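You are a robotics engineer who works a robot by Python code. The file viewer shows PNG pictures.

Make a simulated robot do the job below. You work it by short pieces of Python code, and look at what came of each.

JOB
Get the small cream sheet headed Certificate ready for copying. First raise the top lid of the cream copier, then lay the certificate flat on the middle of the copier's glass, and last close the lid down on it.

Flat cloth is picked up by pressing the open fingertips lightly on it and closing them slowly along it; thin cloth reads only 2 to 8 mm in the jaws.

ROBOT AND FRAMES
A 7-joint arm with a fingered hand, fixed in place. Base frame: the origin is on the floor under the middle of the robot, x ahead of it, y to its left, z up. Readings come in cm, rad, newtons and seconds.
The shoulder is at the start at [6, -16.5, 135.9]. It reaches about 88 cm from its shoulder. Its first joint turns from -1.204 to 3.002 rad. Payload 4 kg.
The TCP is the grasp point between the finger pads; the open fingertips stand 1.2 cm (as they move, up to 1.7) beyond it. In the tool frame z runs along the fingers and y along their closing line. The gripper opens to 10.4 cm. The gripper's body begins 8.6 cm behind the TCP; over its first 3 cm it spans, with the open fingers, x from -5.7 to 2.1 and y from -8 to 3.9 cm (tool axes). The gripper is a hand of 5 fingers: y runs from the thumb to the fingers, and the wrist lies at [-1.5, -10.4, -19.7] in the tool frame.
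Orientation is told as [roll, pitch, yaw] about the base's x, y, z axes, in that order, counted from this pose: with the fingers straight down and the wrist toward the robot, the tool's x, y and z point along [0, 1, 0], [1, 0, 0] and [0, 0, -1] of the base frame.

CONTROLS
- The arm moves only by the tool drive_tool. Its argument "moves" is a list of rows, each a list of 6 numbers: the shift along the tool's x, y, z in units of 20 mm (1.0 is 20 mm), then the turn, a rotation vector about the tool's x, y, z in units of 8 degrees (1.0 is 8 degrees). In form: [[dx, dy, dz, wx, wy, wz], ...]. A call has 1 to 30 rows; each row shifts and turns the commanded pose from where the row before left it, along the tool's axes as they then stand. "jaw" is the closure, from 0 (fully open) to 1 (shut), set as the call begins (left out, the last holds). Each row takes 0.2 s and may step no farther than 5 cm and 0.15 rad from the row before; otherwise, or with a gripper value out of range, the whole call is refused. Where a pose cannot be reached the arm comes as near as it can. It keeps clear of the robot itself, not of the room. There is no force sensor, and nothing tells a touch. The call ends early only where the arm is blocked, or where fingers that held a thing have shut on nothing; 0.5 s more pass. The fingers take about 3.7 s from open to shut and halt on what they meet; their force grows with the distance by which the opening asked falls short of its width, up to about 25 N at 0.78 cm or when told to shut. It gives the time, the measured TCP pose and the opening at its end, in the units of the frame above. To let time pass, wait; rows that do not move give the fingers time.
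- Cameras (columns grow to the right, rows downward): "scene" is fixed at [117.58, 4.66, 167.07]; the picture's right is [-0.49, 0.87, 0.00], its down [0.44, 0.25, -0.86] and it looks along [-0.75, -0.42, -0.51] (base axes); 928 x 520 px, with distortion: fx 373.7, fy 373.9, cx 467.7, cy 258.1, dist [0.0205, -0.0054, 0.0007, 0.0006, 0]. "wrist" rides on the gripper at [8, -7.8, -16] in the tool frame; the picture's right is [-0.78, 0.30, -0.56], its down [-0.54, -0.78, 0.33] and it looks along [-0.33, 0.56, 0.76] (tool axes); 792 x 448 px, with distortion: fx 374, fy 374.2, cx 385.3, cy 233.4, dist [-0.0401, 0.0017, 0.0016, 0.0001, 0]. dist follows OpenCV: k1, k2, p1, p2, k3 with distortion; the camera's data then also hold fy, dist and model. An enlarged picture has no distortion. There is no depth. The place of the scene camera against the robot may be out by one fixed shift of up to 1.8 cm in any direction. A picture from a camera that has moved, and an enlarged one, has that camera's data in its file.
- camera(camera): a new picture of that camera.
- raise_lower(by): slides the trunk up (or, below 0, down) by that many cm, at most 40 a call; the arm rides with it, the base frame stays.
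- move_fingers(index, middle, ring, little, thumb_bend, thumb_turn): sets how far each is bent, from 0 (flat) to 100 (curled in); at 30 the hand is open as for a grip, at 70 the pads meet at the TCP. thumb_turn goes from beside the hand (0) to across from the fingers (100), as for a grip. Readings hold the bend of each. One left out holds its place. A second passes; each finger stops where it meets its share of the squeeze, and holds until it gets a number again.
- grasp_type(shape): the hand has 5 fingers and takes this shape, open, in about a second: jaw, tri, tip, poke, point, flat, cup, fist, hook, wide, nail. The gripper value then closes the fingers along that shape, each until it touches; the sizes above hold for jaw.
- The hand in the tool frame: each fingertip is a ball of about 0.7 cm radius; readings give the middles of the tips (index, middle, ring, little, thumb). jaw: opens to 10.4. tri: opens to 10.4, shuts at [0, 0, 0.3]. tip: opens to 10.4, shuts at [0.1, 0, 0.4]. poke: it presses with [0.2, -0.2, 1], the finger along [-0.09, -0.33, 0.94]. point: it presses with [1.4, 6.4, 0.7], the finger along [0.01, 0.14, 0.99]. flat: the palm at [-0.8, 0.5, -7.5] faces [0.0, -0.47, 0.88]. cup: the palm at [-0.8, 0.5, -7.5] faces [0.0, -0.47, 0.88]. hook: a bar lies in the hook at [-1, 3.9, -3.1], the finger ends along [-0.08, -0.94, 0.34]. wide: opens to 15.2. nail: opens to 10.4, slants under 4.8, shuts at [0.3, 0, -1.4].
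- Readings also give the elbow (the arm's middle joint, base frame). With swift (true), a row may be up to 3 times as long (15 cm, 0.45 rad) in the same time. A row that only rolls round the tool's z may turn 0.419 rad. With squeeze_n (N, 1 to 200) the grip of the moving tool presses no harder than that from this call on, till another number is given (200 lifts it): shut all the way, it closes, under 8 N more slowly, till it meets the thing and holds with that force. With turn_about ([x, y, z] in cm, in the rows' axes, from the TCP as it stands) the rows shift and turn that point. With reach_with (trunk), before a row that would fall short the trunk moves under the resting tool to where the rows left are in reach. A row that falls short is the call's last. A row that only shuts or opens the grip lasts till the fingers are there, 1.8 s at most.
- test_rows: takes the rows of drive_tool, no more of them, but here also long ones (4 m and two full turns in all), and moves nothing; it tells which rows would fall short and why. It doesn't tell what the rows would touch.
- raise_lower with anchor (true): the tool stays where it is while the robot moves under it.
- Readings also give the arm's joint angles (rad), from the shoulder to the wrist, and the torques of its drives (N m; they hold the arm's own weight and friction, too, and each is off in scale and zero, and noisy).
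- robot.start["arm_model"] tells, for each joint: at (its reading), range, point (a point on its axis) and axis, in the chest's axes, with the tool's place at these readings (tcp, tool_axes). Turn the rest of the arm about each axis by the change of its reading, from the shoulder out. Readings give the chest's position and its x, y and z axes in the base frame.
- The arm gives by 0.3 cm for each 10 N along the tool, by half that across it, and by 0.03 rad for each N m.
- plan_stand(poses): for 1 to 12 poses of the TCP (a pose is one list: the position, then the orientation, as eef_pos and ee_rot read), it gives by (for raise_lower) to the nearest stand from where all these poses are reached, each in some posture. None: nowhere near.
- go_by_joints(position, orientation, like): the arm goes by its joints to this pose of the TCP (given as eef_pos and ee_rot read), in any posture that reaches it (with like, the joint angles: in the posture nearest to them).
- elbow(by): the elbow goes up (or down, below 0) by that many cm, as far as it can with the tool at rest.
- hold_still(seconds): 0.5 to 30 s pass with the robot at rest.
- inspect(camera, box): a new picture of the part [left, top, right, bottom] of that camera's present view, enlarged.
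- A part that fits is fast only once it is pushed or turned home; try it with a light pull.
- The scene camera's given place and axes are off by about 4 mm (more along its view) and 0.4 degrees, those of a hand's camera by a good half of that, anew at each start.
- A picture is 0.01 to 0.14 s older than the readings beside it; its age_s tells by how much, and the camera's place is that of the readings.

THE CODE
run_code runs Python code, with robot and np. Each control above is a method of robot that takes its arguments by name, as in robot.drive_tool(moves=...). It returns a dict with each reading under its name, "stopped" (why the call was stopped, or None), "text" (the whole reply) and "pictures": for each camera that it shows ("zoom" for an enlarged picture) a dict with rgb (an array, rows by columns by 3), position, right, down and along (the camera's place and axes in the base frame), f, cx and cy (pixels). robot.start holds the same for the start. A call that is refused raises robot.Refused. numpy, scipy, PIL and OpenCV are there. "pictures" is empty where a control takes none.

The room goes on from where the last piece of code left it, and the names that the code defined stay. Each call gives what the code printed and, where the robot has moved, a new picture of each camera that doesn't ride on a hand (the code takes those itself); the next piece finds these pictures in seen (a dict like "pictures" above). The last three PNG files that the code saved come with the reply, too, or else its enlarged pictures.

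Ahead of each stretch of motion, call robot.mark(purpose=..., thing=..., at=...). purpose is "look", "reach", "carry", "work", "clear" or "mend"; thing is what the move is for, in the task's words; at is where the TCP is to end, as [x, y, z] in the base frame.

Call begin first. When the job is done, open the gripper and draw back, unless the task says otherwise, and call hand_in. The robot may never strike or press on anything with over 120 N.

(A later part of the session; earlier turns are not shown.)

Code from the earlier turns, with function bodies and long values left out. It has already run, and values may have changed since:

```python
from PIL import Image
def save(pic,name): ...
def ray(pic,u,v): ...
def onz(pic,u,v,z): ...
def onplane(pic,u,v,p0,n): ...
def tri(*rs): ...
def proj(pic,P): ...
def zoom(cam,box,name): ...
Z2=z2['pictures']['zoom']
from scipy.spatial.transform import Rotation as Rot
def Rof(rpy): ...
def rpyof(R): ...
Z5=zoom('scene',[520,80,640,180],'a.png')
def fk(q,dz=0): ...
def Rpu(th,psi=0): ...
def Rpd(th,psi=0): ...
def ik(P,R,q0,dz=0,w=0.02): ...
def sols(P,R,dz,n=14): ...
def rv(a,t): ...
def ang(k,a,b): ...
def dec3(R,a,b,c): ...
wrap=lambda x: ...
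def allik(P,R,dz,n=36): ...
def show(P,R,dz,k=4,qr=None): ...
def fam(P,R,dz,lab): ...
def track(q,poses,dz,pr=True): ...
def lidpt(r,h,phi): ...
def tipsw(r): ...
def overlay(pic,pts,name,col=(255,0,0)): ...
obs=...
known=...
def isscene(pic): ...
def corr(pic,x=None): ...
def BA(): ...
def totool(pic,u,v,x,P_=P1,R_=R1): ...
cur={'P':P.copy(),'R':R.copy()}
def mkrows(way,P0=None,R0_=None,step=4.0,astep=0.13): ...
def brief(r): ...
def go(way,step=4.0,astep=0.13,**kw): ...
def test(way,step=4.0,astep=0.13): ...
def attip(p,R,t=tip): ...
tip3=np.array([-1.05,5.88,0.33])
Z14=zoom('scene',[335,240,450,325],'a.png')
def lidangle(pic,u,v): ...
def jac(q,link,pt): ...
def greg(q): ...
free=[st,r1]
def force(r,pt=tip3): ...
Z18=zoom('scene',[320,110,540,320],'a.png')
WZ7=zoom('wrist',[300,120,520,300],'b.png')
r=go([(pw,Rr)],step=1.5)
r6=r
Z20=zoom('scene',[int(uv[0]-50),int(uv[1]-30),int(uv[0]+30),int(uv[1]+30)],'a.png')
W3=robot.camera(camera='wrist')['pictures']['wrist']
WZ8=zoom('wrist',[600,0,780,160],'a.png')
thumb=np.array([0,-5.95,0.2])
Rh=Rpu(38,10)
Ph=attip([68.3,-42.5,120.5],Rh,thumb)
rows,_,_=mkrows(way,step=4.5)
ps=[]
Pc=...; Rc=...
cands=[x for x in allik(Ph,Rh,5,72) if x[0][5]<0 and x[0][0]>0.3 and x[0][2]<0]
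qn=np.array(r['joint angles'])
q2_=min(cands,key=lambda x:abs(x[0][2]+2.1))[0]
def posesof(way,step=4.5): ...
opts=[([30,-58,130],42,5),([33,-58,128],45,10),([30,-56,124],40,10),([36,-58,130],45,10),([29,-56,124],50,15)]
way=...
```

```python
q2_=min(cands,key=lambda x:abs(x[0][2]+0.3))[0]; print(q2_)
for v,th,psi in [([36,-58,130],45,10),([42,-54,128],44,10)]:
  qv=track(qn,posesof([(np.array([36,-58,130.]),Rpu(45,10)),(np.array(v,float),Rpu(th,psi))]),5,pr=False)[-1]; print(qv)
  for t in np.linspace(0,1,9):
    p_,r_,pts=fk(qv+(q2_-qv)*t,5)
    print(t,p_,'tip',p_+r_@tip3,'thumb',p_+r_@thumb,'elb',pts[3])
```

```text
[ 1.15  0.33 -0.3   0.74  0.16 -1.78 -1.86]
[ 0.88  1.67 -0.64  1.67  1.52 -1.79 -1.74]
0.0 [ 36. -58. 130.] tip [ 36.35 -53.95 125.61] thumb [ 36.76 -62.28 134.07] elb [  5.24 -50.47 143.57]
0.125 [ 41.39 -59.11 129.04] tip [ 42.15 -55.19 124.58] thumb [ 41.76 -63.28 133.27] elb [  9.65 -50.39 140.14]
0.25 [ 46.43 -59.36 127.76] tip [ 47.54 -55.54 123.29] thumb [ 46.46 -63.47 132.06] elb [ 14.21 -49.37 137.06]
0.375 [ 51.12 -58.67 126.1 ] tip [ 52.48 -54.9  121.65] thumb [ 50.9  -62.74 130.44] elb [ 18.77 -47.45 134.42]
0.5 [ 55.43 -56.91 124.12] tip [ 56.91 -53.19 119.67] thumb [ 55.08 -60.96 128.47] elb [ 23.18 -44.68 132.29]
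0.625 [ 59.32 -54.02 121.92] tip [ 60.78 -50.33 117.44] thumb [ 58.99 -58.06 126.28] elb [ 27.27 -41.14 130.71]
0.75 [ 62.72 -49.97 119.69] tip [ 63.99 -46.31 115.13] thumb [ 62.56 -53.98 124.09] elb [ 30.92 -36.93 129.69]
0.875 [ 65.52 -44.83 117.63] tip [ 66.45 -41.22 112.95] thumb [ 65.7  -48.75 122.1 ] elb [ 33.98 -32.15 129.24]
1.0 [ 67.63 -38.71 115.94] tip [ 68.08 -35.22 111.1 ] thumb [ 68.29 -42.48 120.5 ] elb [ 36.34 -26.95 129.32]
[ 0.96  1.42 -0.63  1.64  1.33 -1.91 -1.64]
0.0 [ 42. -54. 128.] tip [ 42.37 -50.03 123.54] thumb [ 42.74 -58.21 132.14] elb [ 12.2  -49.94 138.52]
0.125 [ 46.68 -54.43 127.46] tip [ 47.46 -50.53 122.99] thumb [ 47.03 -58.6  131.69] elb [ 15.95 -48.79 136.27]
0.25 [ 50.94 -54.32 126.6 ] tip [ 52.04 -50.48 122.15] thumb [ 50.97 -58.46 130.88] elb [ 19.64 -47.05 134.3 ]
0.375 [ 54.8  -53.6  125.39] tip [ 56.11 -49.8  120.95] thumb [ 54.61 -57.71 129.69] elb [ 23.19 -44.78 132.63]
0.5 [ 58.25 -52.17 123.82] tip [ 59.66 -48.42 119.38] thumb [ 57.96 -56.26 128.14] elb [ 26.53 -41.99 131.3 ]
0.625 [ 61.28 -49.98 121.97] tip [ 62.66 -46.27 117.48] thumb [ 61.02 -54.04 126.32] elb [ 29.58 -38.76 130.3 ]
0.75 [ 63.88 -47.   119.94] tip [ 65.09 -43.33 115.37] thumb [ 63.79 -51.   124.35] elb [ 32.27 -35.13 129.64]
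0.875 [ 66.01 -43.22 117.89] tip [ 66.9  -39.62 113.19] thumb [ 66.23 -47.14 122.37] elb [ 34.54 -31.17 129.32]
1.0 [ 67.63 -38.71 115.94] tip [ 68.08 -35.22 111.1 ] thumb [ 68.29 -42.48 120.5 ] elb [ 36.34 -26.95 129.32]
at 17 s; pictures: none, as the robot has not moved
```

```python
robot.mark(purpose='reach',thing='small cream sheet headed Certificate',at=[67.6,-41.0,70.5])
r=go([(np.array([36,-58,130.]),Rpu(45,10)),(np.array([42,-54,128.]),Rpu(44,10))],step=4.5); free.append(r)
W4=robot.camera(camera='wrist')['pictures']['wrist']; save(W4,'a.png')
def gj(P_,R_,like):
    r=robot.go_by_joints(position=[float(x) for x in P_],orientation=[float(x) for x in rpyof(R_)],like=[float(x) for x in like]); brief(r)
    cur['P']=np.array(P_,float); cur['R']=R_.copy(); return r
if not r['stopped'] and 0.3<r['joint angles'][0]<1.8:
    r=gj(Ph,Rh,q2_); free.append(r); r7=r
    W5=robot.camera(camera='wrist')['pictures']['wrist']; save(W5,'b.png')
```

```text
stopped None | t 19.7 pos [42.08, -54.09, 128.04] rot [-0.002, 0.802, 1.743] gap 10.3 bend [32.0, 30.0, 30.0, 30.0, 30.0, 97.0]
  q [0.923, 1.403, -0.569, 1.653, 1.325, -1.934, -1.62] tau [6.8, 13.79, 9.38, 0.41, -0.08, 0.05, -0.11] elbow [12.22, -49.89, 138.03] chest [0.24, -0.56, 140.94]
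  tips [array([ 40.83, -50.65, 123.71]), array([ 42.51, -50.06, 123.46]), array([ 44.13, -49.45, 123.73]), array([ 45.41, -48.11, 125.27]), array([ 42.82, -58.34, 132.2 ])]
  rows 7 err [ 0.08 -0.09  0.04] [ 0.06 -0.07 -0.05]
stopped None | t 23.1 pos [67.6, -38.67, 115.93] rot [-0.003, 0.902, 1.743] gap 10.3 bend [32.0, 30.0, 30.0, 30.0, 30.0, 97.0]
  q [1.131, 0.342, -0.312, 0.785, 0.188, -1.803, -1.848] tau [18.07, 4.19, 3.58, 5.46, -0.11, 0.1, -0.13] elbow [35.77, -27.31, 129.05] chest [0.51, -0.34, 140.86]
  tips [array([ 66.43, -35.67, 111.26]), array([ 68.11, -35.11, 110.98]), array([ 69.72, -34.48, 111.22]), array([ 70.98, -32.99, 112.65]), array([ 68.27, -42.49, 120.5 ])]
at 23 s; pictures: scene, a.png, b.png
```

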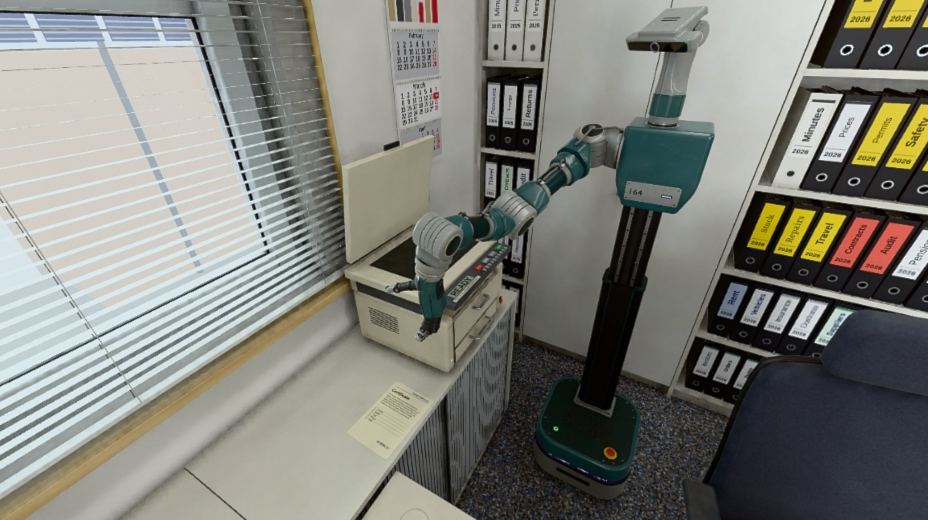

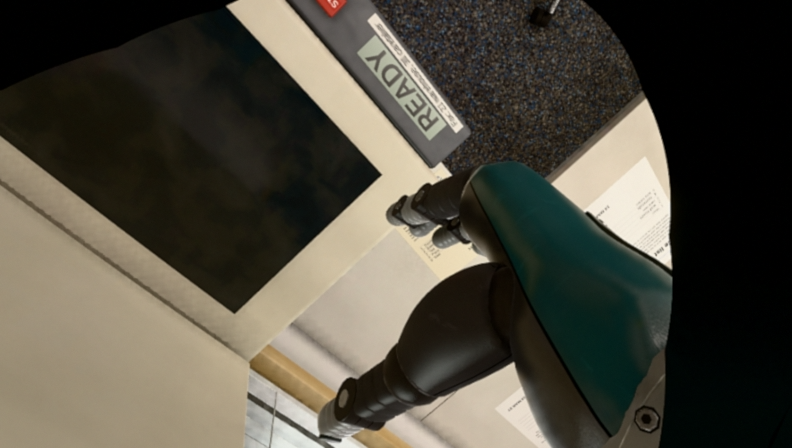

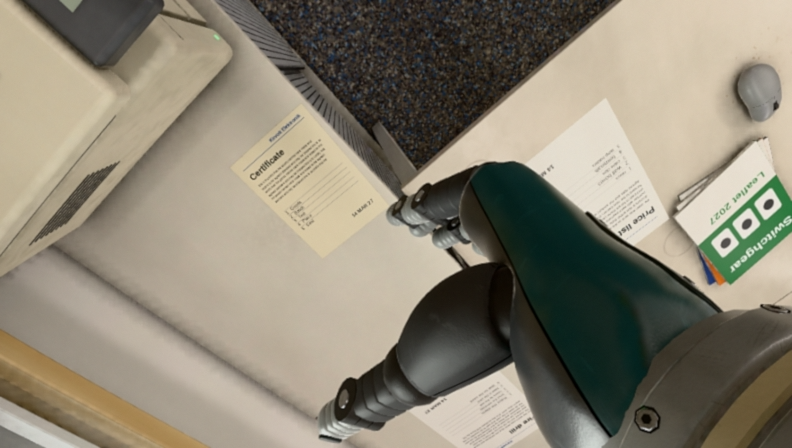

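```python
WZ9=zoom('wrist',[200,70,440,280],'a.png')
def trunk(by,**kw):
    r=robot.raise_lower(by=by,**kw); brief(r)
    if not kw.get('anchor'): cur['P']=cur['P']+[0,0,by]
    print('  err',np.array(r['eef_pos'])-cur['P']); return r
r=trunk(-40); r8=r; free.append(r)
W6=robot.camera(camera='wrist')['pictures']['wrist']; save(W6,'b.png')
Z23=zoom('scene',[320,360,480,480],'c.png')
```

```text
stopped None | t 28.9 pos [67.59, -38.65, 75.97] rot [-0.003, 0.902, 1.743] gap 10.3 bend [32.0, 30.0, 30.0, 30.0, 30.0, 97.0]
  q [1.134, 0.335, -0.297, 0.78, 0.171, -1.803, -1.857] tau [17.86, 4.5, 2.97, 5.72, -0.12, 0.16, -0.08] elbow [36.17, -27.24, 88.97] chest [0.32, -0.22, 100.86]
  tips [array([ 66.42, -35.65,  71.3 ]), array([ 68.1 , -35.09,  71.02]), array([ 69.71, -34.46,  71.26]), array([ 70.97, -32.97,  72.69]), array([ 68.26, -42.47,  80.54])]
  err [-0.05  0.09  0.04]
at 29 s; pictures: scene, a.png, b.png, c.png
```

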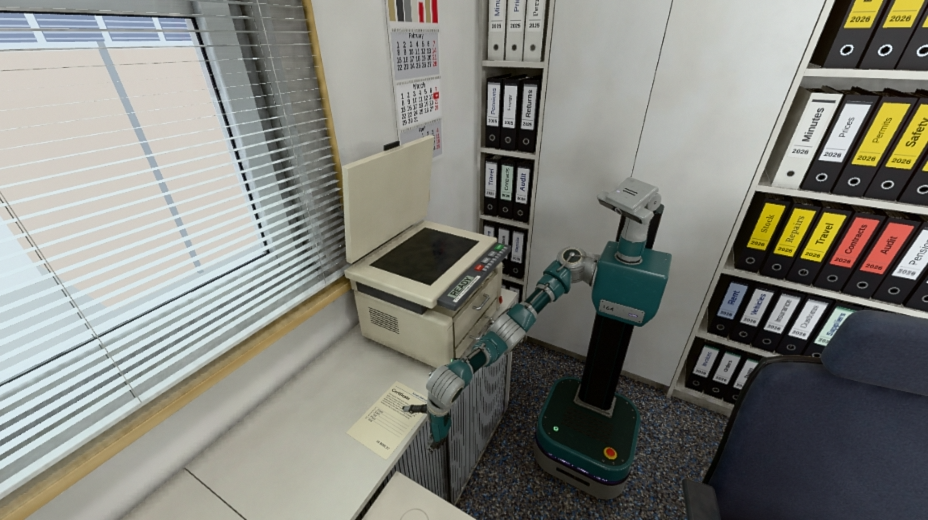

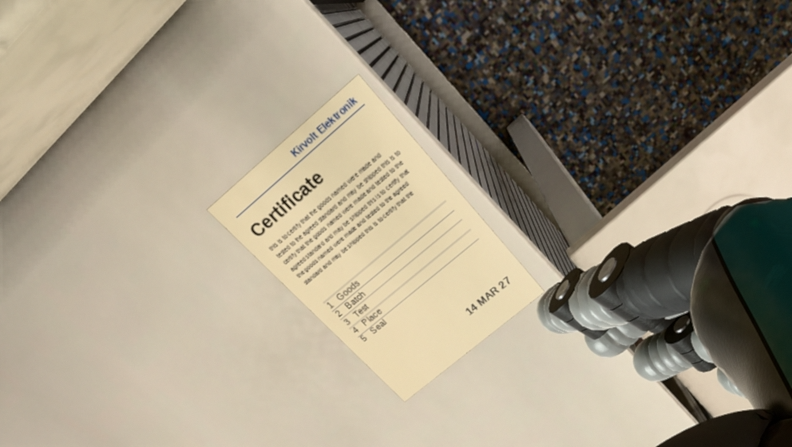

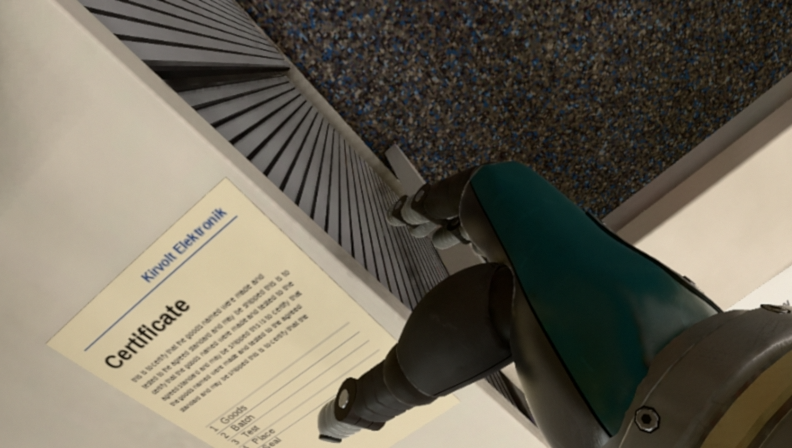

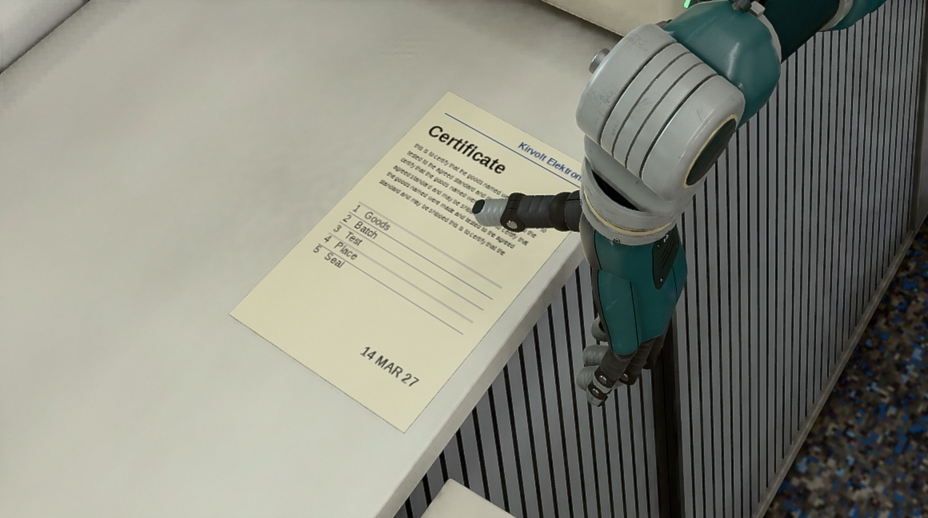

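```python
obs['TR']+=[(WZ9,358,74),(W6,225.5,177.5)]; obs['TL']=[(Z2,448,92),(WZ9,207,209),(W6,46.5,343)]; obs['BL']+=[(WZ9,405,401)]; obs['BR']+=[(W6,458,401)]
obs['g_fr']+=[(W4,382,175)]; obs['g_bk']+=[(W4,235,313)]; obs['led']+=[(W5,216,37)]
known.append((tipsw(r8)[4],Z23,485,213))
CAL=BA()
zt=74.2
print([onz(corr(W6),*a,zt) for a in [(58,0),(225,163),(400,330)]],[onz(corr(Z2),*a,zt) for a in [(757,0),(375,517)]],onz(corr(WZ9),306,0,zt))
WZ10=zoom('wrist',[180,130,420,340],'a.png')
Z24=zoom('scene',[395,385,455,455],'b.png'); overlay(corr(Z24),tipsw(r8),'b.png')
```

```text
cost 37.93843256213672 [0.22 0.41 0.82] [-0.   -0.2  -0.08] [-0.09  0.06 -0.03] [-0.13  0.06 -0.18]
t1 [ 30.86 -46.14 106.82] [0.09 0.11 0.17]
t2 [ 30.88 -44.61 106.58] [0.09 0.09 0.13]
t3 [ 23.98 -44.54 106.61] [0.07 0.1  0.16]
t4 [ 24.   -46.23 106.69] [0.07 0.11 0.16]
lid_bk [  6.46 -78.07 106.3 ] [0.17 0.39 0.24]
lid_fr [  6.59 -46.28 106.35] [0.21 0.21 0.35]
stop [ 26.91 -41.74 103.52] [0.08 0.09 0.2 ]
copy [ 11.44 -41.76 103.53] [0.13 0.13 0.31]
BR [ 78.81 -41.02  74.1 ] [0.1  0.07 0.13]
BL [ 78.21 -55.58  73.93] [0.09 0.09 0.18]
TR [ 58.12 -39.83  74.34] [0.07 0.1  0.24]
led [ 45.66 -41.45  78.99] [0.07 0.08 0.14]
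lid_n [ 48.42 -45.68 106.52] [0.09 0.15 0.19]
desk [ 78.76 -37.93  71.64] [0.11 0.08 0.19]
price [ 90.29 -23.63  72.06] [0.57 0.15 0.57]
ring [ 87.19 -26.67  72.06] [0.56 0.15 0.58]
sw [  9.3  -41.02  79.22] [0.15 0.14 0.38]
faxc [ 23.57 -42.72 103.51] [0.07 0.09 0.19]
g_fr [ 43.39 -49.56 103.78] [0.09 0.07 0.17]
g_bk [ 43.43 -73.5  103.79] [0.09 0.1  0.18]
TL [ 57.39 -54.51  74.06] [0.07 0.13 0.15]
[array([ 49.04, -38.99,  74.2 ]), array([ 57.7 , -39.36,  74.2 ]), array([ 71.11, -39.87,  74.2 ])] [array([ 38.9 , -39.38,  74.2 ]), array([ 83.59, -39.06,  74.2 ])] [ 52.56 -38.97  74.2 ]
at 29 s; pictures: a.png, b.png
```

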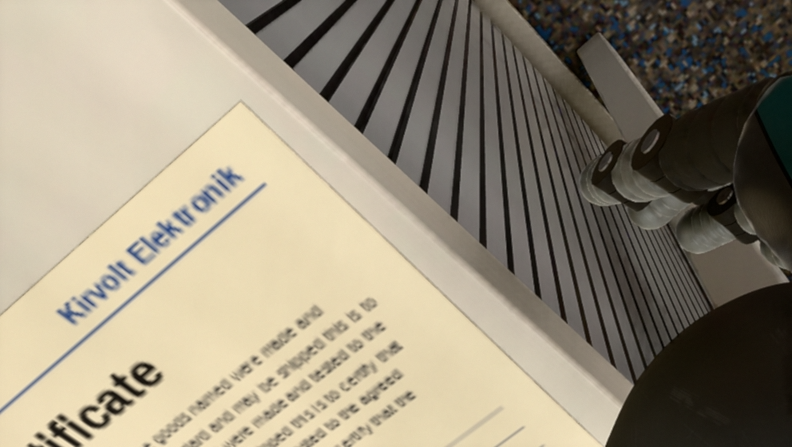

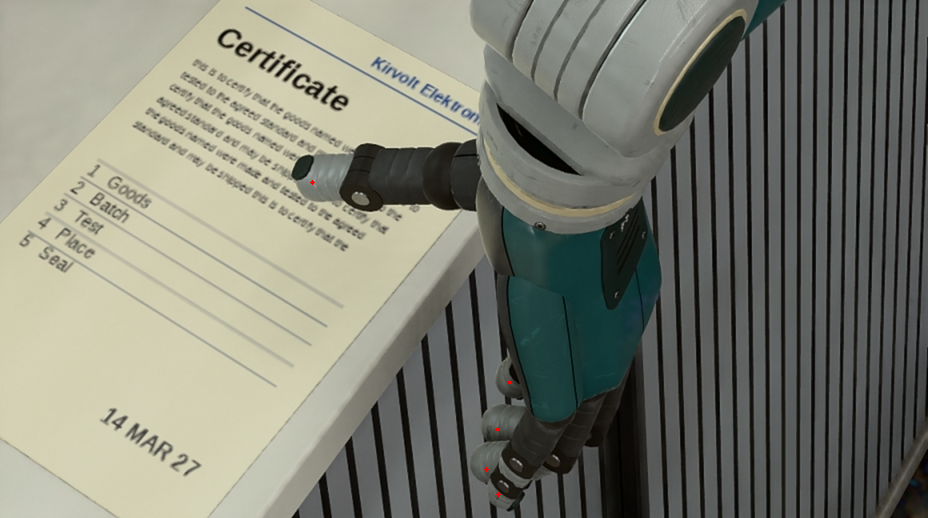

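```python
zt=74.1
print([onz(corr(WZ10),*a,zt) for a in [(175,0),(400,222),(612,432),(242,100),(598,446)]])
edge=[[x,-39.3,zt] for x in np.arange(45,85,1.0)]
cs=[[58.12,-39.83,zt],[78.81,-41.02,zt],[78.21,-55.58,zt],[57.39,-54.51,zt]]
overlay(corr(WZ10),edge+cs,'a.png'); overlay(corr(W6),edge+cs+tipsw(r8),'b.png'); overlay(corr(Z23),edge+cs,'c.png')
print([onz(corr(Z2),*a,zt) for a in [(404.5,432.5),(229.5,315),(448,92),(612,179)]])
print([onz(corr(WZ9),*a,zt) for a in [(405,401),(207,209),(358,74)]])
print([onz(corr(W6),*a,zt) for a in [(458,401),(46.5,343),(225.5,177.5)]])
```

```text
[array([ 55.84, -39.15,  74.1 ]), array([ 62.67, -39.54,  74.1 ]), array([ 71.48, -40.05,  74.1 ]), array([ 58.16, -39.86,  74.1 ]), array([ 71.57, -40.67,  74.1 ])]
[array([ 78.9 , -40.85,  74.1 ]), array([ 78.33, -55.47,  74.1 ]), array([ 57.53, -54.61,  74.1 ]), array([ 58.01, -40.06,  74.1 ])]
[array([ 78.1 , -55.44,  74.1 ]), array([ 57.25, -54.43,  74.1 ]), array([ 57.98, -39.82,  74.1 ])]
[array([ 78.87, -41.07,  74.1 ]), array([ 57.44, -54.49,  74.1 ]), array([ 58.16, -39.93,  74.1 ])]
at 29 s; pictures: a.png, b.png, c.png
```

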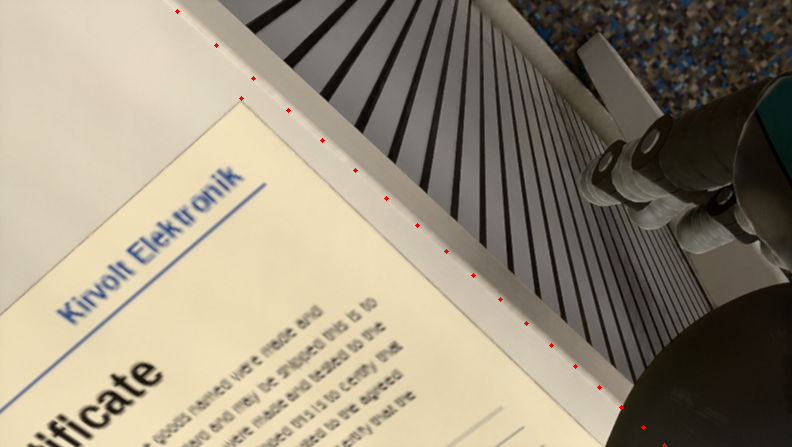

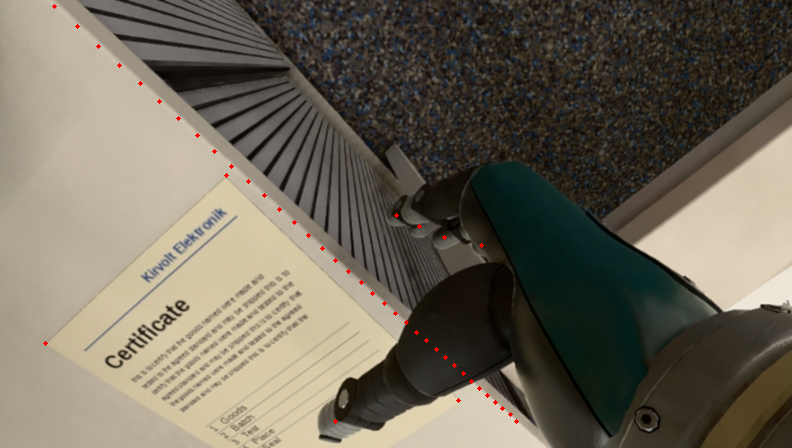

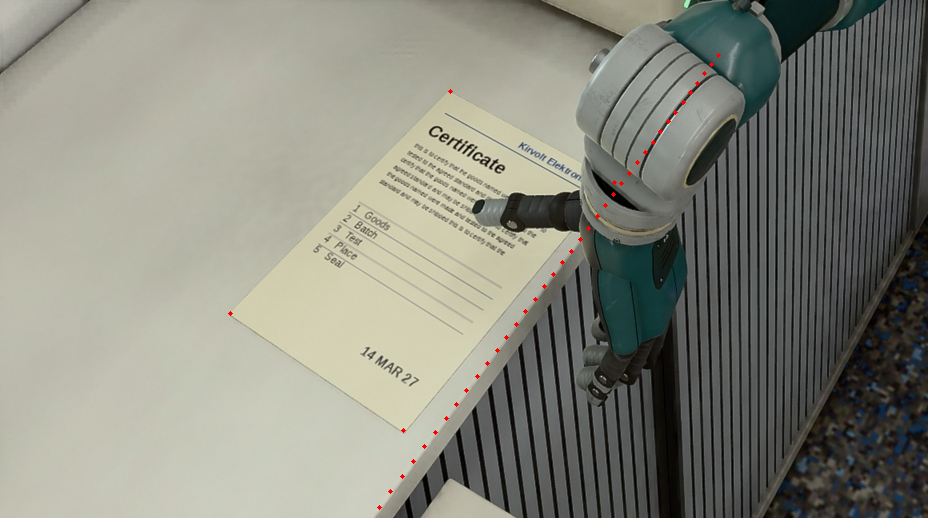

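```python
Rd=Rpu(38,10)
way=[(attip([68.2,-44.4,76.4],Rd,thumb),Rd,2.5),(attip([68.2,-44.6,75.3],Rd,thumb),Rd,1.2),(attip([68.2,-44.6,74.7],Rd,thumb),Rd,0.3)]
robot.mark(purpose='reach',thing='small cream sheet headed Certificate',at=[round(float(x),1) for x in way[-1][0]])
print(force(r8,thumb)[0])
r=go(way); r9=r; print(r['fingertips'],force(r,thumb)[0])
Z25=zoom('scene',[385,390,445,460],'a.png'); WZ11=zoom('wrist',[240,310,440,448],'b.png')
```

```text
[ 1.49 -3.13 -4.42]
stopped None | t 31.0 pos [67.39, -40.95, 70.27] rot [-0.003, 0.902, 1.743] gap 10.3 bend [32.0, 30.0, 30.0, 30.0, 30.0, 97.0]
  q [1.089, 0.347, -0.293, 0.674, 0.176, -1.653, -1.874] tau [17.98, 5.75, 2.98, 5.91, -0.12, 0.13, -0.22] elbow [35.59, -27.6, 87.59] chest [0.31, -0.22, 100.87]
  tips [array([ 66.22, -37.95,  65.6 ]), array([ 67.9 , -37.39,  65.32]), array([ 69.51, -36.76,  65.56]), array([ 70.77, -35.27,  66.99]), array([ 68.06, -44.77,  74.84])]
  rows 5 err [-0.15 -0.11  0.14] [ 0.33 -0.05  0.  ]
[[0.64, 5.62, 0.42], [-1.11, 6.0, 0.39], [-2.81, 6.03, -0.03], [-4.31, 5.69, -1.89], [0.0, -5.99, 0.21]] [ 1.66 -4.01 -4.28]
at 31 s; pictures: scene, a.png, b.png
```

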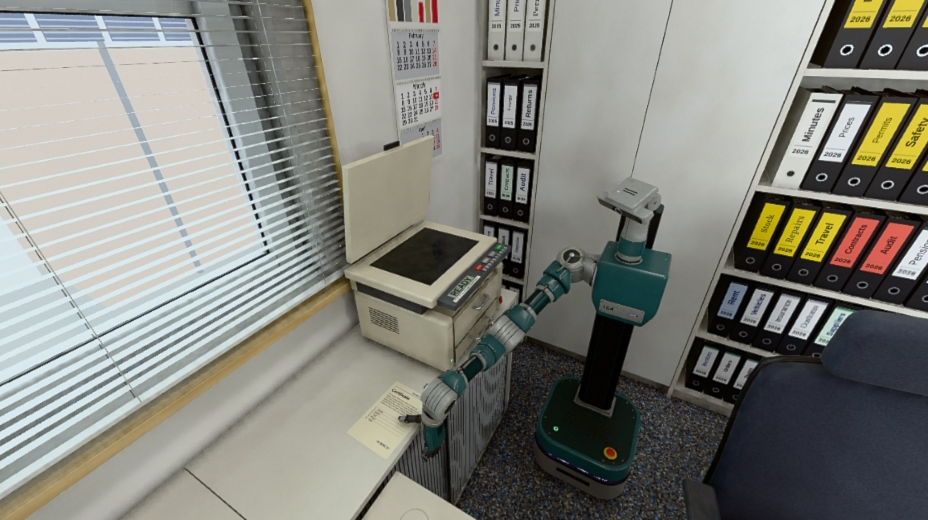

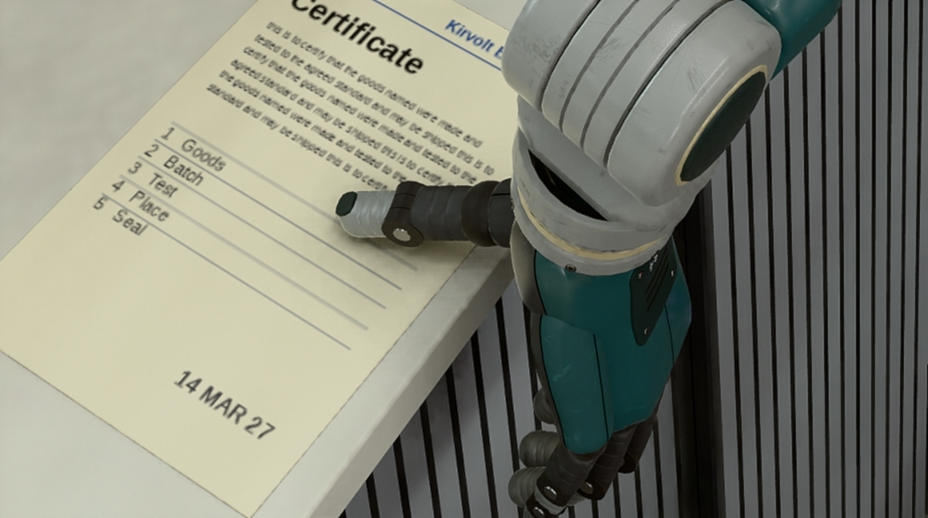

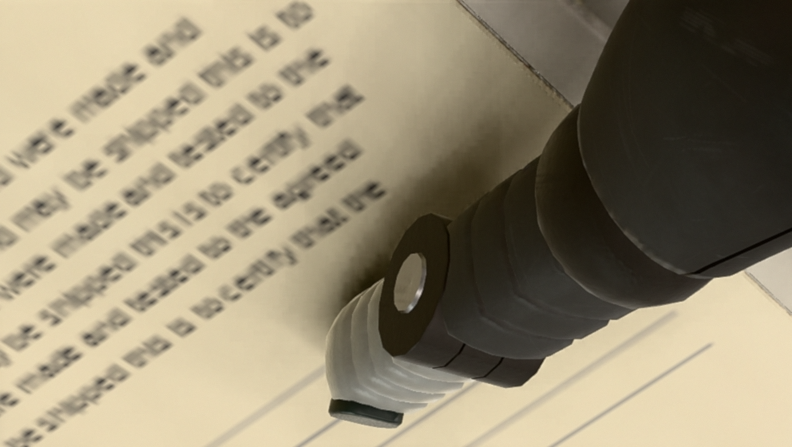

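```python
F0=force(r9,thumb)[0]
for z_ in (74.45,74.25):
    r=go([(attip([68.2,-44.6,z_],Rd,thumb),Rd)]); dF=force(r,thumb)[0]-F0; print(z_,dF,r['fingertips'][4])
    if dF[2]<-2: break
r10=r
Z25=zoom('scene',[385,390,445,460],'a.png'); WZ11=zoom('wrist',[240,310,440,448],'b.png')
```

```text
stopped None | t 31.5 pos [67.51, -40.95, 70.05] rot [-0.003, 0.904, 1.743] gap 10.3 bend [32.0, 30.0, 30.0, 30.0, 29.0, 97.0]
  q [1.089, 0.347, -0.295, 0.665, 0.176, -1.644, -1.874] tau [16.59, 4.54, 2.83, 5.53, -0.1, 0.12, -0.08] elbow [35.59, -27.6, 87.59] chest [0.3, -0.21, 100.87]
  tips [array([ 66.34, -37.96,  65.37]), array([ 68.02, -37.4 ,  65.1 ]), array([ 69.63, -36.76,  65.34]), array([ 70.89, -35.27,  66.76]), array([ 68.1 , -44.78,  74.79])]
  rows 1 err [-0.03 -0.11  0.17] [ 0.22 -0.07  0.  ]
74.45 [-0.17  1.07 -1.74] [0.07, -6.12, 0.11]
stopped None | t 32.2 pos [67.54, -40.85, 69.9] rot [-0.003, 0.904, 1.743] gap 10.05 bend [31.0, 30.0, 30.0, 30.0, 11.0, 97.0]
  q [1.089, 0.346, -0.295, 0.661, 0.175, -1.639, -1.873] tau [16.08, 4.17, 2.96, 5.32, 0.04, 0.08, -0.11] elbow [35.16, -27.53, 87.6] chest [0.28, -0.2, 100.87]
  tips [array([ 66.37, -37.86,  65.22]), array([ 68.05, -37.3 ,  64.95]), array([ 69.66, -36.66,  65.19]), array([ 70.92, -35.17,  66.61]), array([ 68.26, -44.68,  74.79])]
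  rows 1 err [ 0.   -0.01  0.22] [ 0.22 -0.07  0.  ]
74.25 [-0.16  1.41 -2.57] [-0.05, -6.25, 0.04]
at 32 s; pictures: scene, a.png, b.png
```

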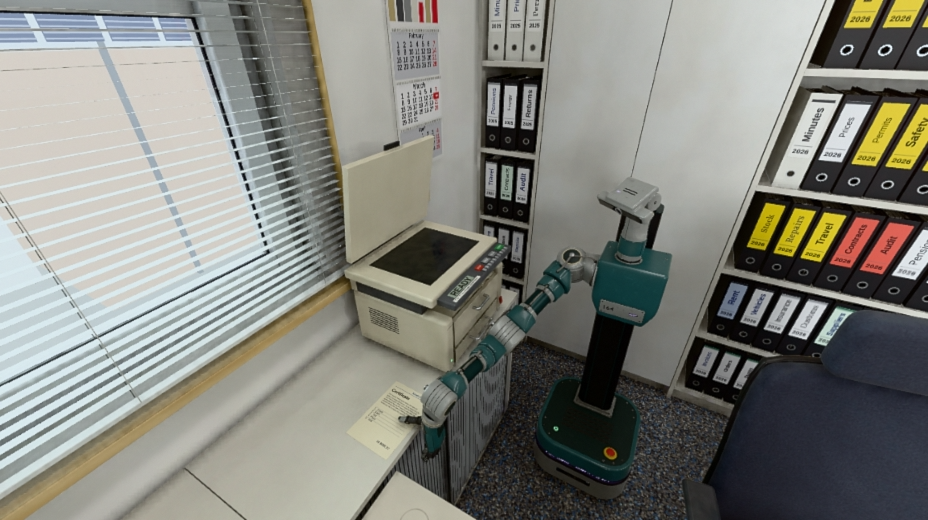

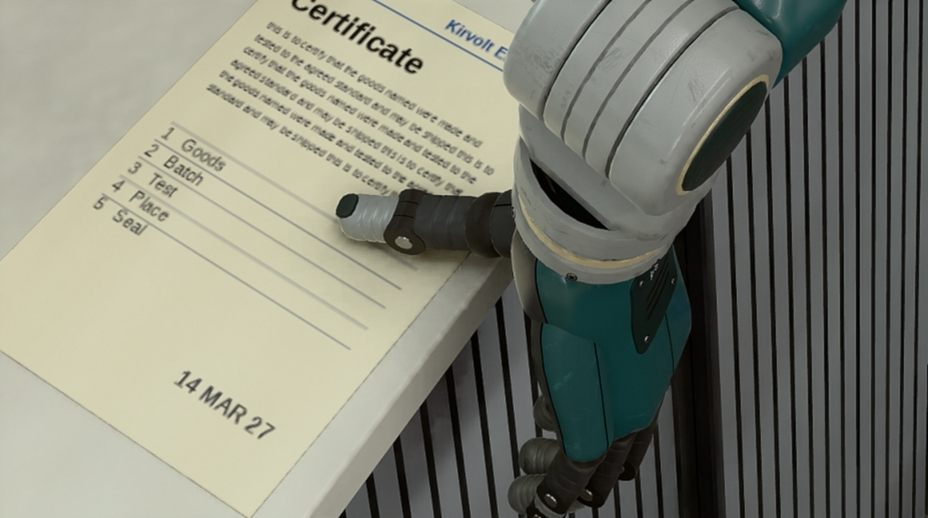

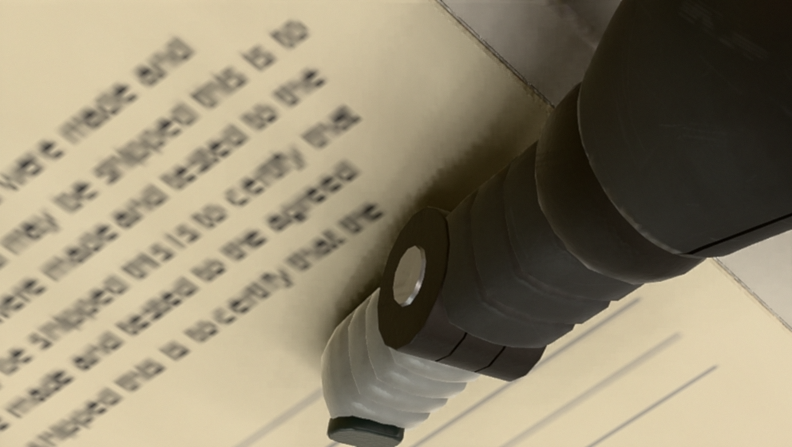

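```python
pw=attip([68.2,-40.3,74.25],Rd,thumb)
robot.mark(purpose='work',thing='small cream sheet headed Certificate',at=[round(float(x),1) for x in pw])
r=go([(pw,Rd)],step=0.65); r11=r; print(force(r,thumb)[0]-F0,r['fingertips'][4])
Z26=zoom('scene',[320,360,480,480],'a.png'); W7=robot.camera(camera='wrist')['pictures']['wrist']; save(W7,'b.png')
```

```text
stopped None | t 34.2 pos [67.51, -36.6, 69.98] rot [-0.004, 0.908, 1.743] gap 9.83 bend [31.0, 30.0, 30.0, 30.0, 33.0, 97.0]
  q [1.051, 0.297, -0.309, 0.754, 0.161, -1.7, -1.803] tau [15.06, 1.62, 2.84, 4.93, 0.4, -0.2, -0.07] elbow [35.2, -25.92, 86.22] chest [0.29, -0.38, 100.82]
  tips [array([ 66.36, -33.5 ,  65.35]), array([ 68.02, -33.07,  65.01]), array([ 69.64, -32.43,  65.25]), array([ 70.89, -30.93,  66.67]), array([ 68.2 , -40.41,  74.7 ])]
  rows 7 err [-0.03 -0.06  0.3 ] [ 0.   -0.14  0.05]
[-1.44  4.59 -3.58] [-0.03, -6.1, 0.15]
at 34 s; pictures: scene, a.png, b.png
```

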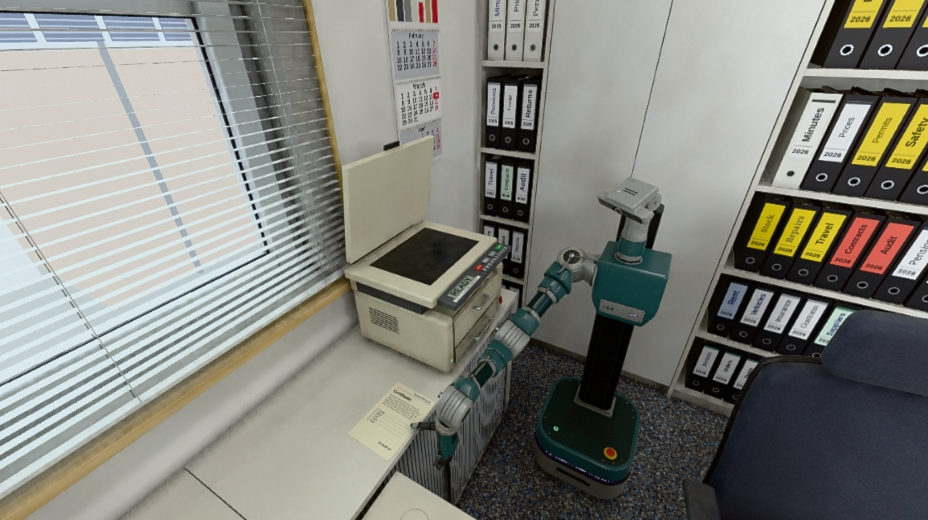

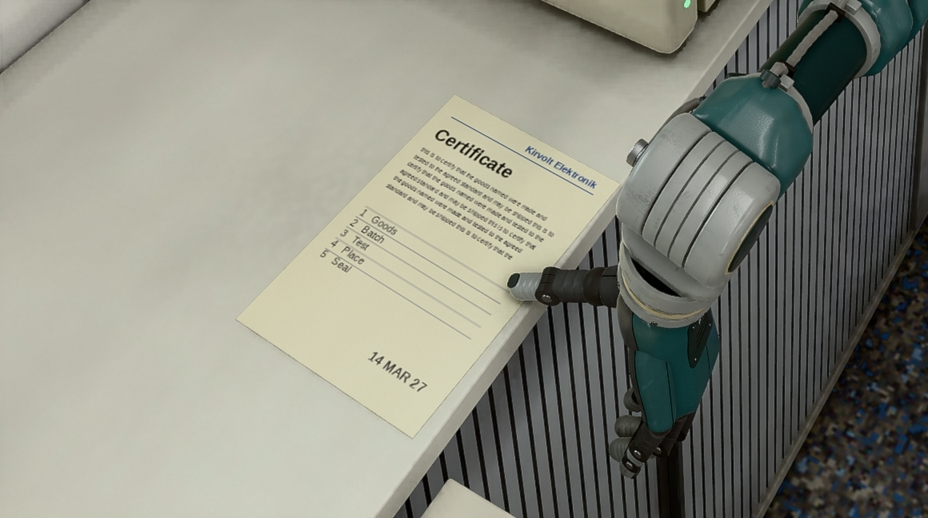

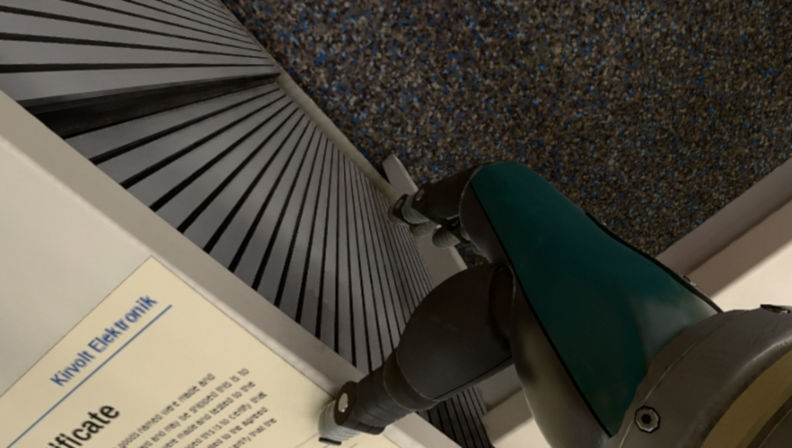

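```python
old=[onz(corr(Z2),*a,zt) for a in [(404.5,432.5),(229.5,315),(448,92),(612,179)]]
new=[onz(corr(Z26),*a,zt) for a in [(412,438),(235.5,319.5),(455,95.5),(620,183)]]
print(new,[n-o for n,o in zip(new,old)])
Z27=zoom('scene',[398,400,448,445],'a.png'); WZ12=zoom('wrist',[260,340,420,448],'b.png'); WZ13=zoom('wrist',[110,220,210,300],'c.png')
for pic,rr,uv in ((Z25,r10,(404,242)),):
    print('IP',onplane(corr(pic),*uv,tipsw(rr)[4]-Rd[:,0]*1.0,Rd[:,0]),'tip',onplane(corr(pic),354,217,tipsw(rr)[4],Rd[:,0]),tipsw(rr)[4])
print('IP free',onplane(corr(Z24),360,198,tipsw(r8)[4]-Rd[:,0]*1.0,Rd[:,0]),onplane(corr(Z24),311,178,tipsw(r8)[4],Rd[:,0]),tipsw(r8)[4])
```

```text
[array([ 78.95, -40.25,  74.1 ]), array([ 78.37, -54.91,  74.1 ]), array([ 57.53, -53.97,  74.1 ]), array([ 58.01, -39.4 ,  74.1 ])] [array([ 0.04,  0.6 , -0.  ]), array([ 0.05,  0.56, -0.  ]), array([0.01, 0.64, 0.  ]), array([0.01, 0.66, 0.  ])]
IP [ 68.76 -41.75  76.06] tip [ 68.24 -44.6   74.98] [ 68.26 -44.68  74.79]
IP free [ 68.79 -39.76  82.  ] [ 68.26 -42.48  80.74] [ 68.26 -42.47  80.54]
at 34 s; pictures: a.png, b.png, c.png
```

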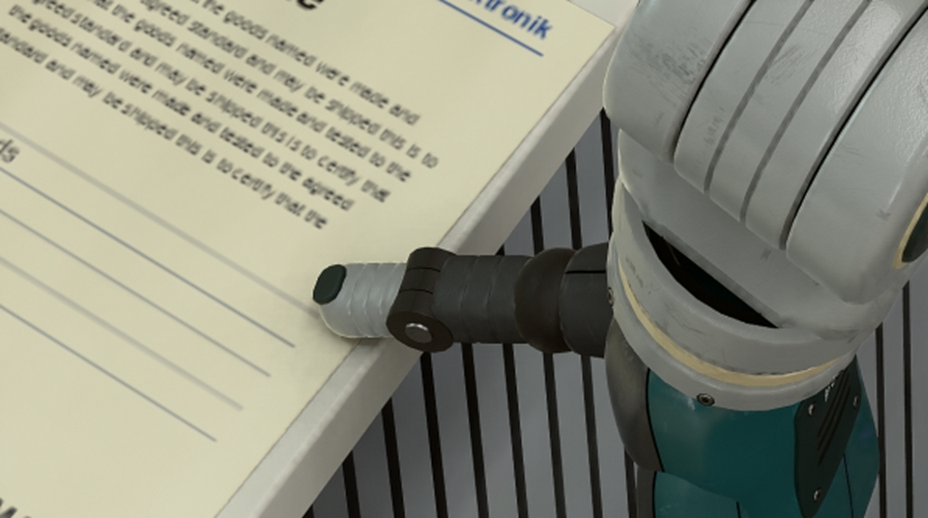

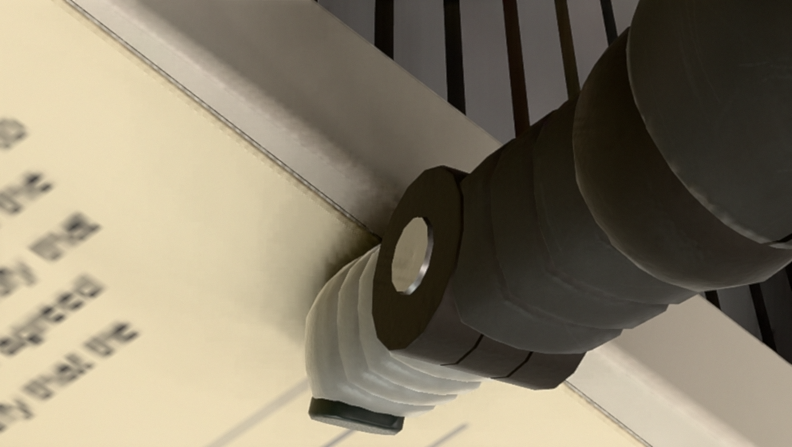

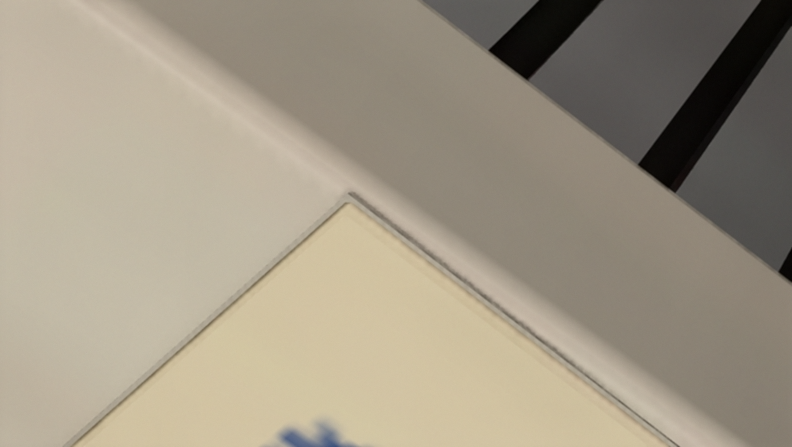

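```python
Rn=Rof(r11['ee_rot'])
n=np.cross(ray(corr(WZ12),310,408)[1],ray(corr(WZ12),402,426)[1]); n/=np.linalg.norm(n); print('nail normal tool',Rn.T@n)
def crop(pic,box,name,s=4):
    im=Image.fromarray(pic['rgb']).crop(box); im.resize((im.width*s,im.height*s),Image.BICUBIC).save(name)
crop(Z20,(560,220,780,345),'a.png'); crop(Z5,(280,290,540,435),'b.png')
Z28=zoom('scene',[425,445,465,475],'c.png')
```

```text
nail normal tool [-0.16 -0.99 -0.01]
at 34 s; pictures: a.png, b.png, c.png
```

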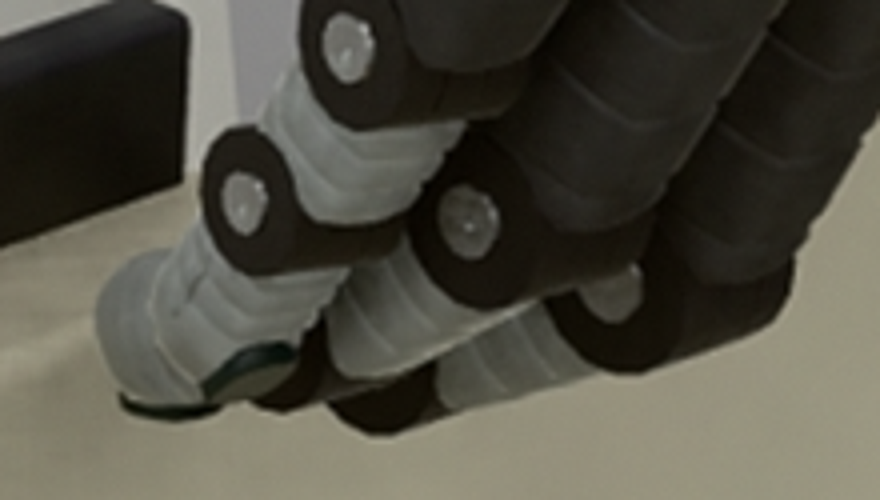

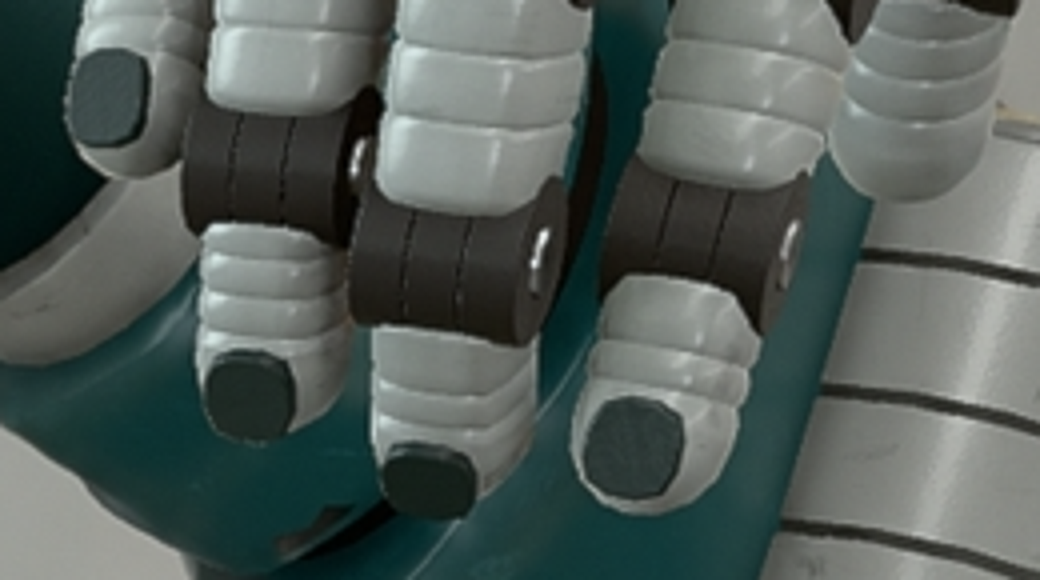

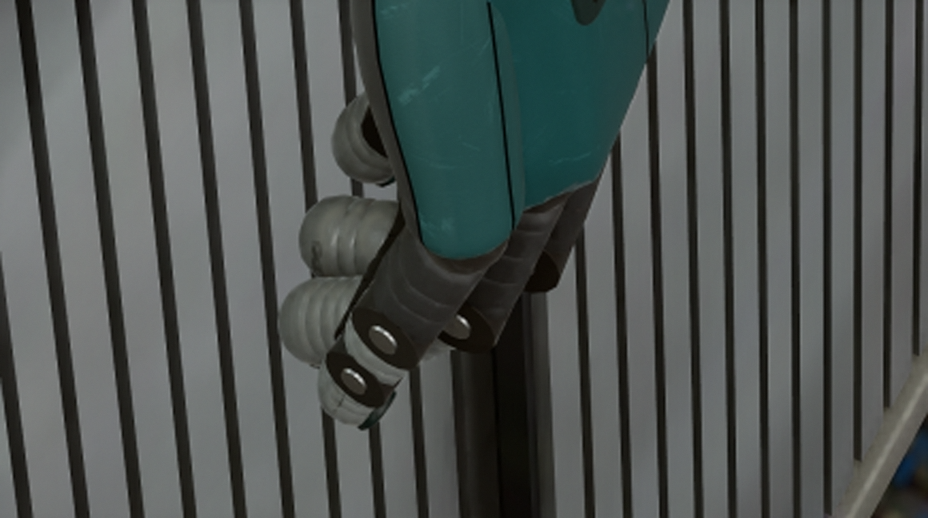

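```python
robot.mark(purpose='mend',thing='small cream sheet headed Certificate',at=[67.0,-57.0,85.5])
r=robot.move_fingers(index=2,middle=2,ring=2,little=2); brief(r); r12=r; print(r['fingertips'])
Z28=zoom('scene',[400,410,480,490],'a.png')
```

```text
stopped None | t 35.5 pos [67.52, -36.56, 70.0] rot [-0.006, 0.908, 1.743] gap 12.6 bend [13.0, 6.0, 3.0, 14.0, 18.0, 99.0]
  q [1.051, 0.297, -0.309, 0.754, 0.161, -1.7, -1.803] tau [14.97, 2.15, 3.14, 4.44, 0.41, -0.12, -0.06] elbow [35.32, -26.27, 86.36] chest [0.29, -0.37, 100.82]
  tips [array([ 65.55, -31.15,  64.21]), array([ 67.44, -29.57,  63.08]), array([ 69.31, -28.49,  63.86]), array([ 71.34, -29.54,  66.34]), array([ 68.21, -40.35,  74.71])]
[[1.01, 8.05, -0.91], [-1.13, 9.7, -1.17], [-3.16, 9.54, -2.23], [-4.98, 6.74, -2.65], [-0.03, -6.08, 0.14]]
at 36 s; pictures: scene, a.png
```

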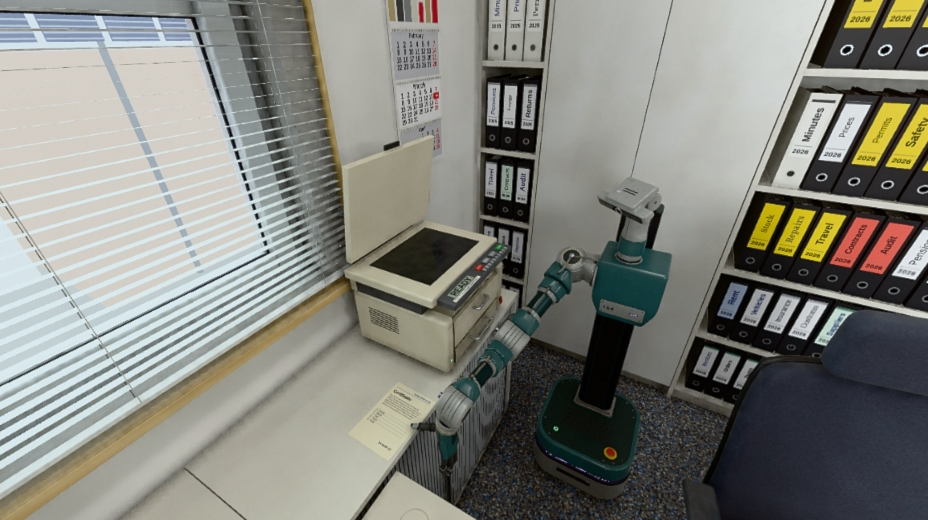

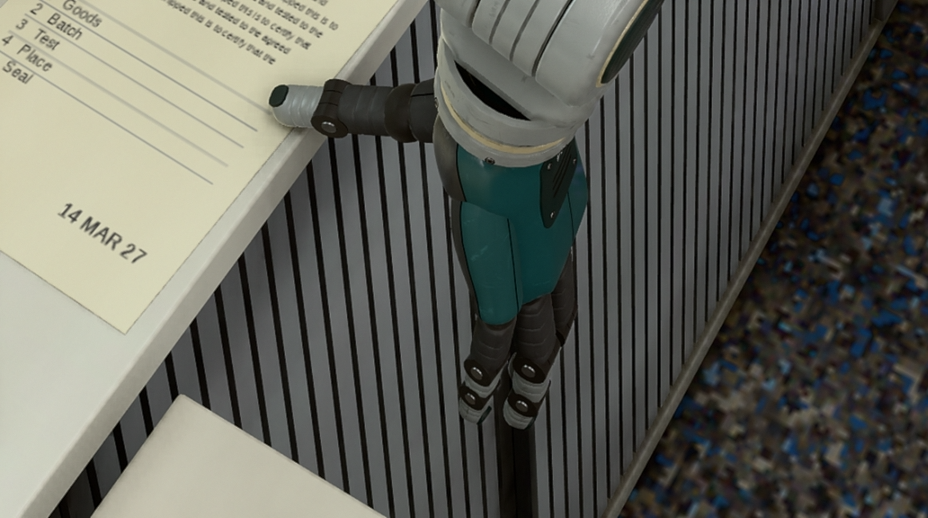

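```python
mid=np.array([-1.13,10.1,-1.6])
Rf=Rpu(0,10)
way=[(cur['P']+[0,0,1.5],Rd,1.5),(attip([67.5,-35.5,77],Rpu(22,10),mid),Rpu(22,10)),(attip([67.8,-45,78.3],Rpu(9,10),mid),Rpu(9,10)),(attip([67.8,-56,76.3],Rf,mid),Rf)]
t=robot.test_rows(moves=mkrows(way)[0])['text']; print(t)
qs=track(np.array(r['joint angles']),posesof(way,4),-35)
if t.startswith('every') and min(fk(q,-35)[2][3][1] for q in qs)>-31.5:
    r=go(way); r13=r; print(r['fingertips'])
    Z29=zoom('scene',[320,300,540,480],'a.png'); W8=robot.camera(camera='wrist')['pictures']['wrist']; save(W8,'b.png'); Z30=zoom('scene',[345,370,405,430],'c.png')
```

```text
every row is in reach
fingertips at the last pose, as now bent (base frame): [[65.8, -57.0, 78.4], [67.8, -56.4, 76.6], [69.7, -55.0, 76.9], [71.4, -54.2, 79.6], [67.0, -57.8, 92.4]]
    [ 1.08  0.3  -0.31  0.74  0.16 -1.71 -1.81] elb [ 35.73 -25.84  87.01] wr [ 67.43 -27.29  91.56] err 0.0
    [ 1.1   0.32 -0.34  0.8   0.13 -1.77 -1.81] elb [ 35.82 -26.48  87.66] wr [ 67.13 -27.    94.51] err 0.0
    [ 1.13  0.34 -0.37  0.85  0.09 -1.82 -1.83] elb [ 36.01 -27.07  88.58] wr [ 66.84 -26.76  97.38] err 0.0
    [ 1.16  0.36 -0.4   0.88  0.06 -1.86 -1.84] elb [ 36.26 -27.61  89.72] wr [ 66.56 -26.58 100.15] err 0.0
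    [ 1.2   0.37 -0.44  0.91  0.03 -1.89 -1.87] elb [ 36.52 -28.11  91.03] wr [ 66.28 -26.46 102.83] err 0.0
    [ 1.2   0.42 -0.48  0.91 -0.02 -1.84 -1.89] elb [ 35.9  -29.68  91.09] wr [ 65.93 -28.36 102.23] err 0.0
    [ 1.2   0.47 -0.52  0.9  -0.07 -1.76 -1.91] elb [ 35.24 -31.15  91.19] wr [ 65.62 -30.47 101.42] err 0.0
    [ 1.18  0.51 -0.53  0.86 -0.09 -1.68 -1.92] elb [ 34.61 -32.24  91.04] wr [ 65.41 -32.95  99.93] err 0.0
    [ 1.18  0.54 -0.54  0.81 -0.11 -1.6  -1.92] elb [ 34.09 -33.15  91.04] wr [ 65.21 -35.49  98.4 ] err 0.0
    [ 1.18  0.57 -0.56  0.74 -0.13 -1.5  -1.91] elb [ 33.74 -33.84  91.22] wr [ 65.02 -38.08  96.84] err 0.0
at 36 s; pictures: scene
```

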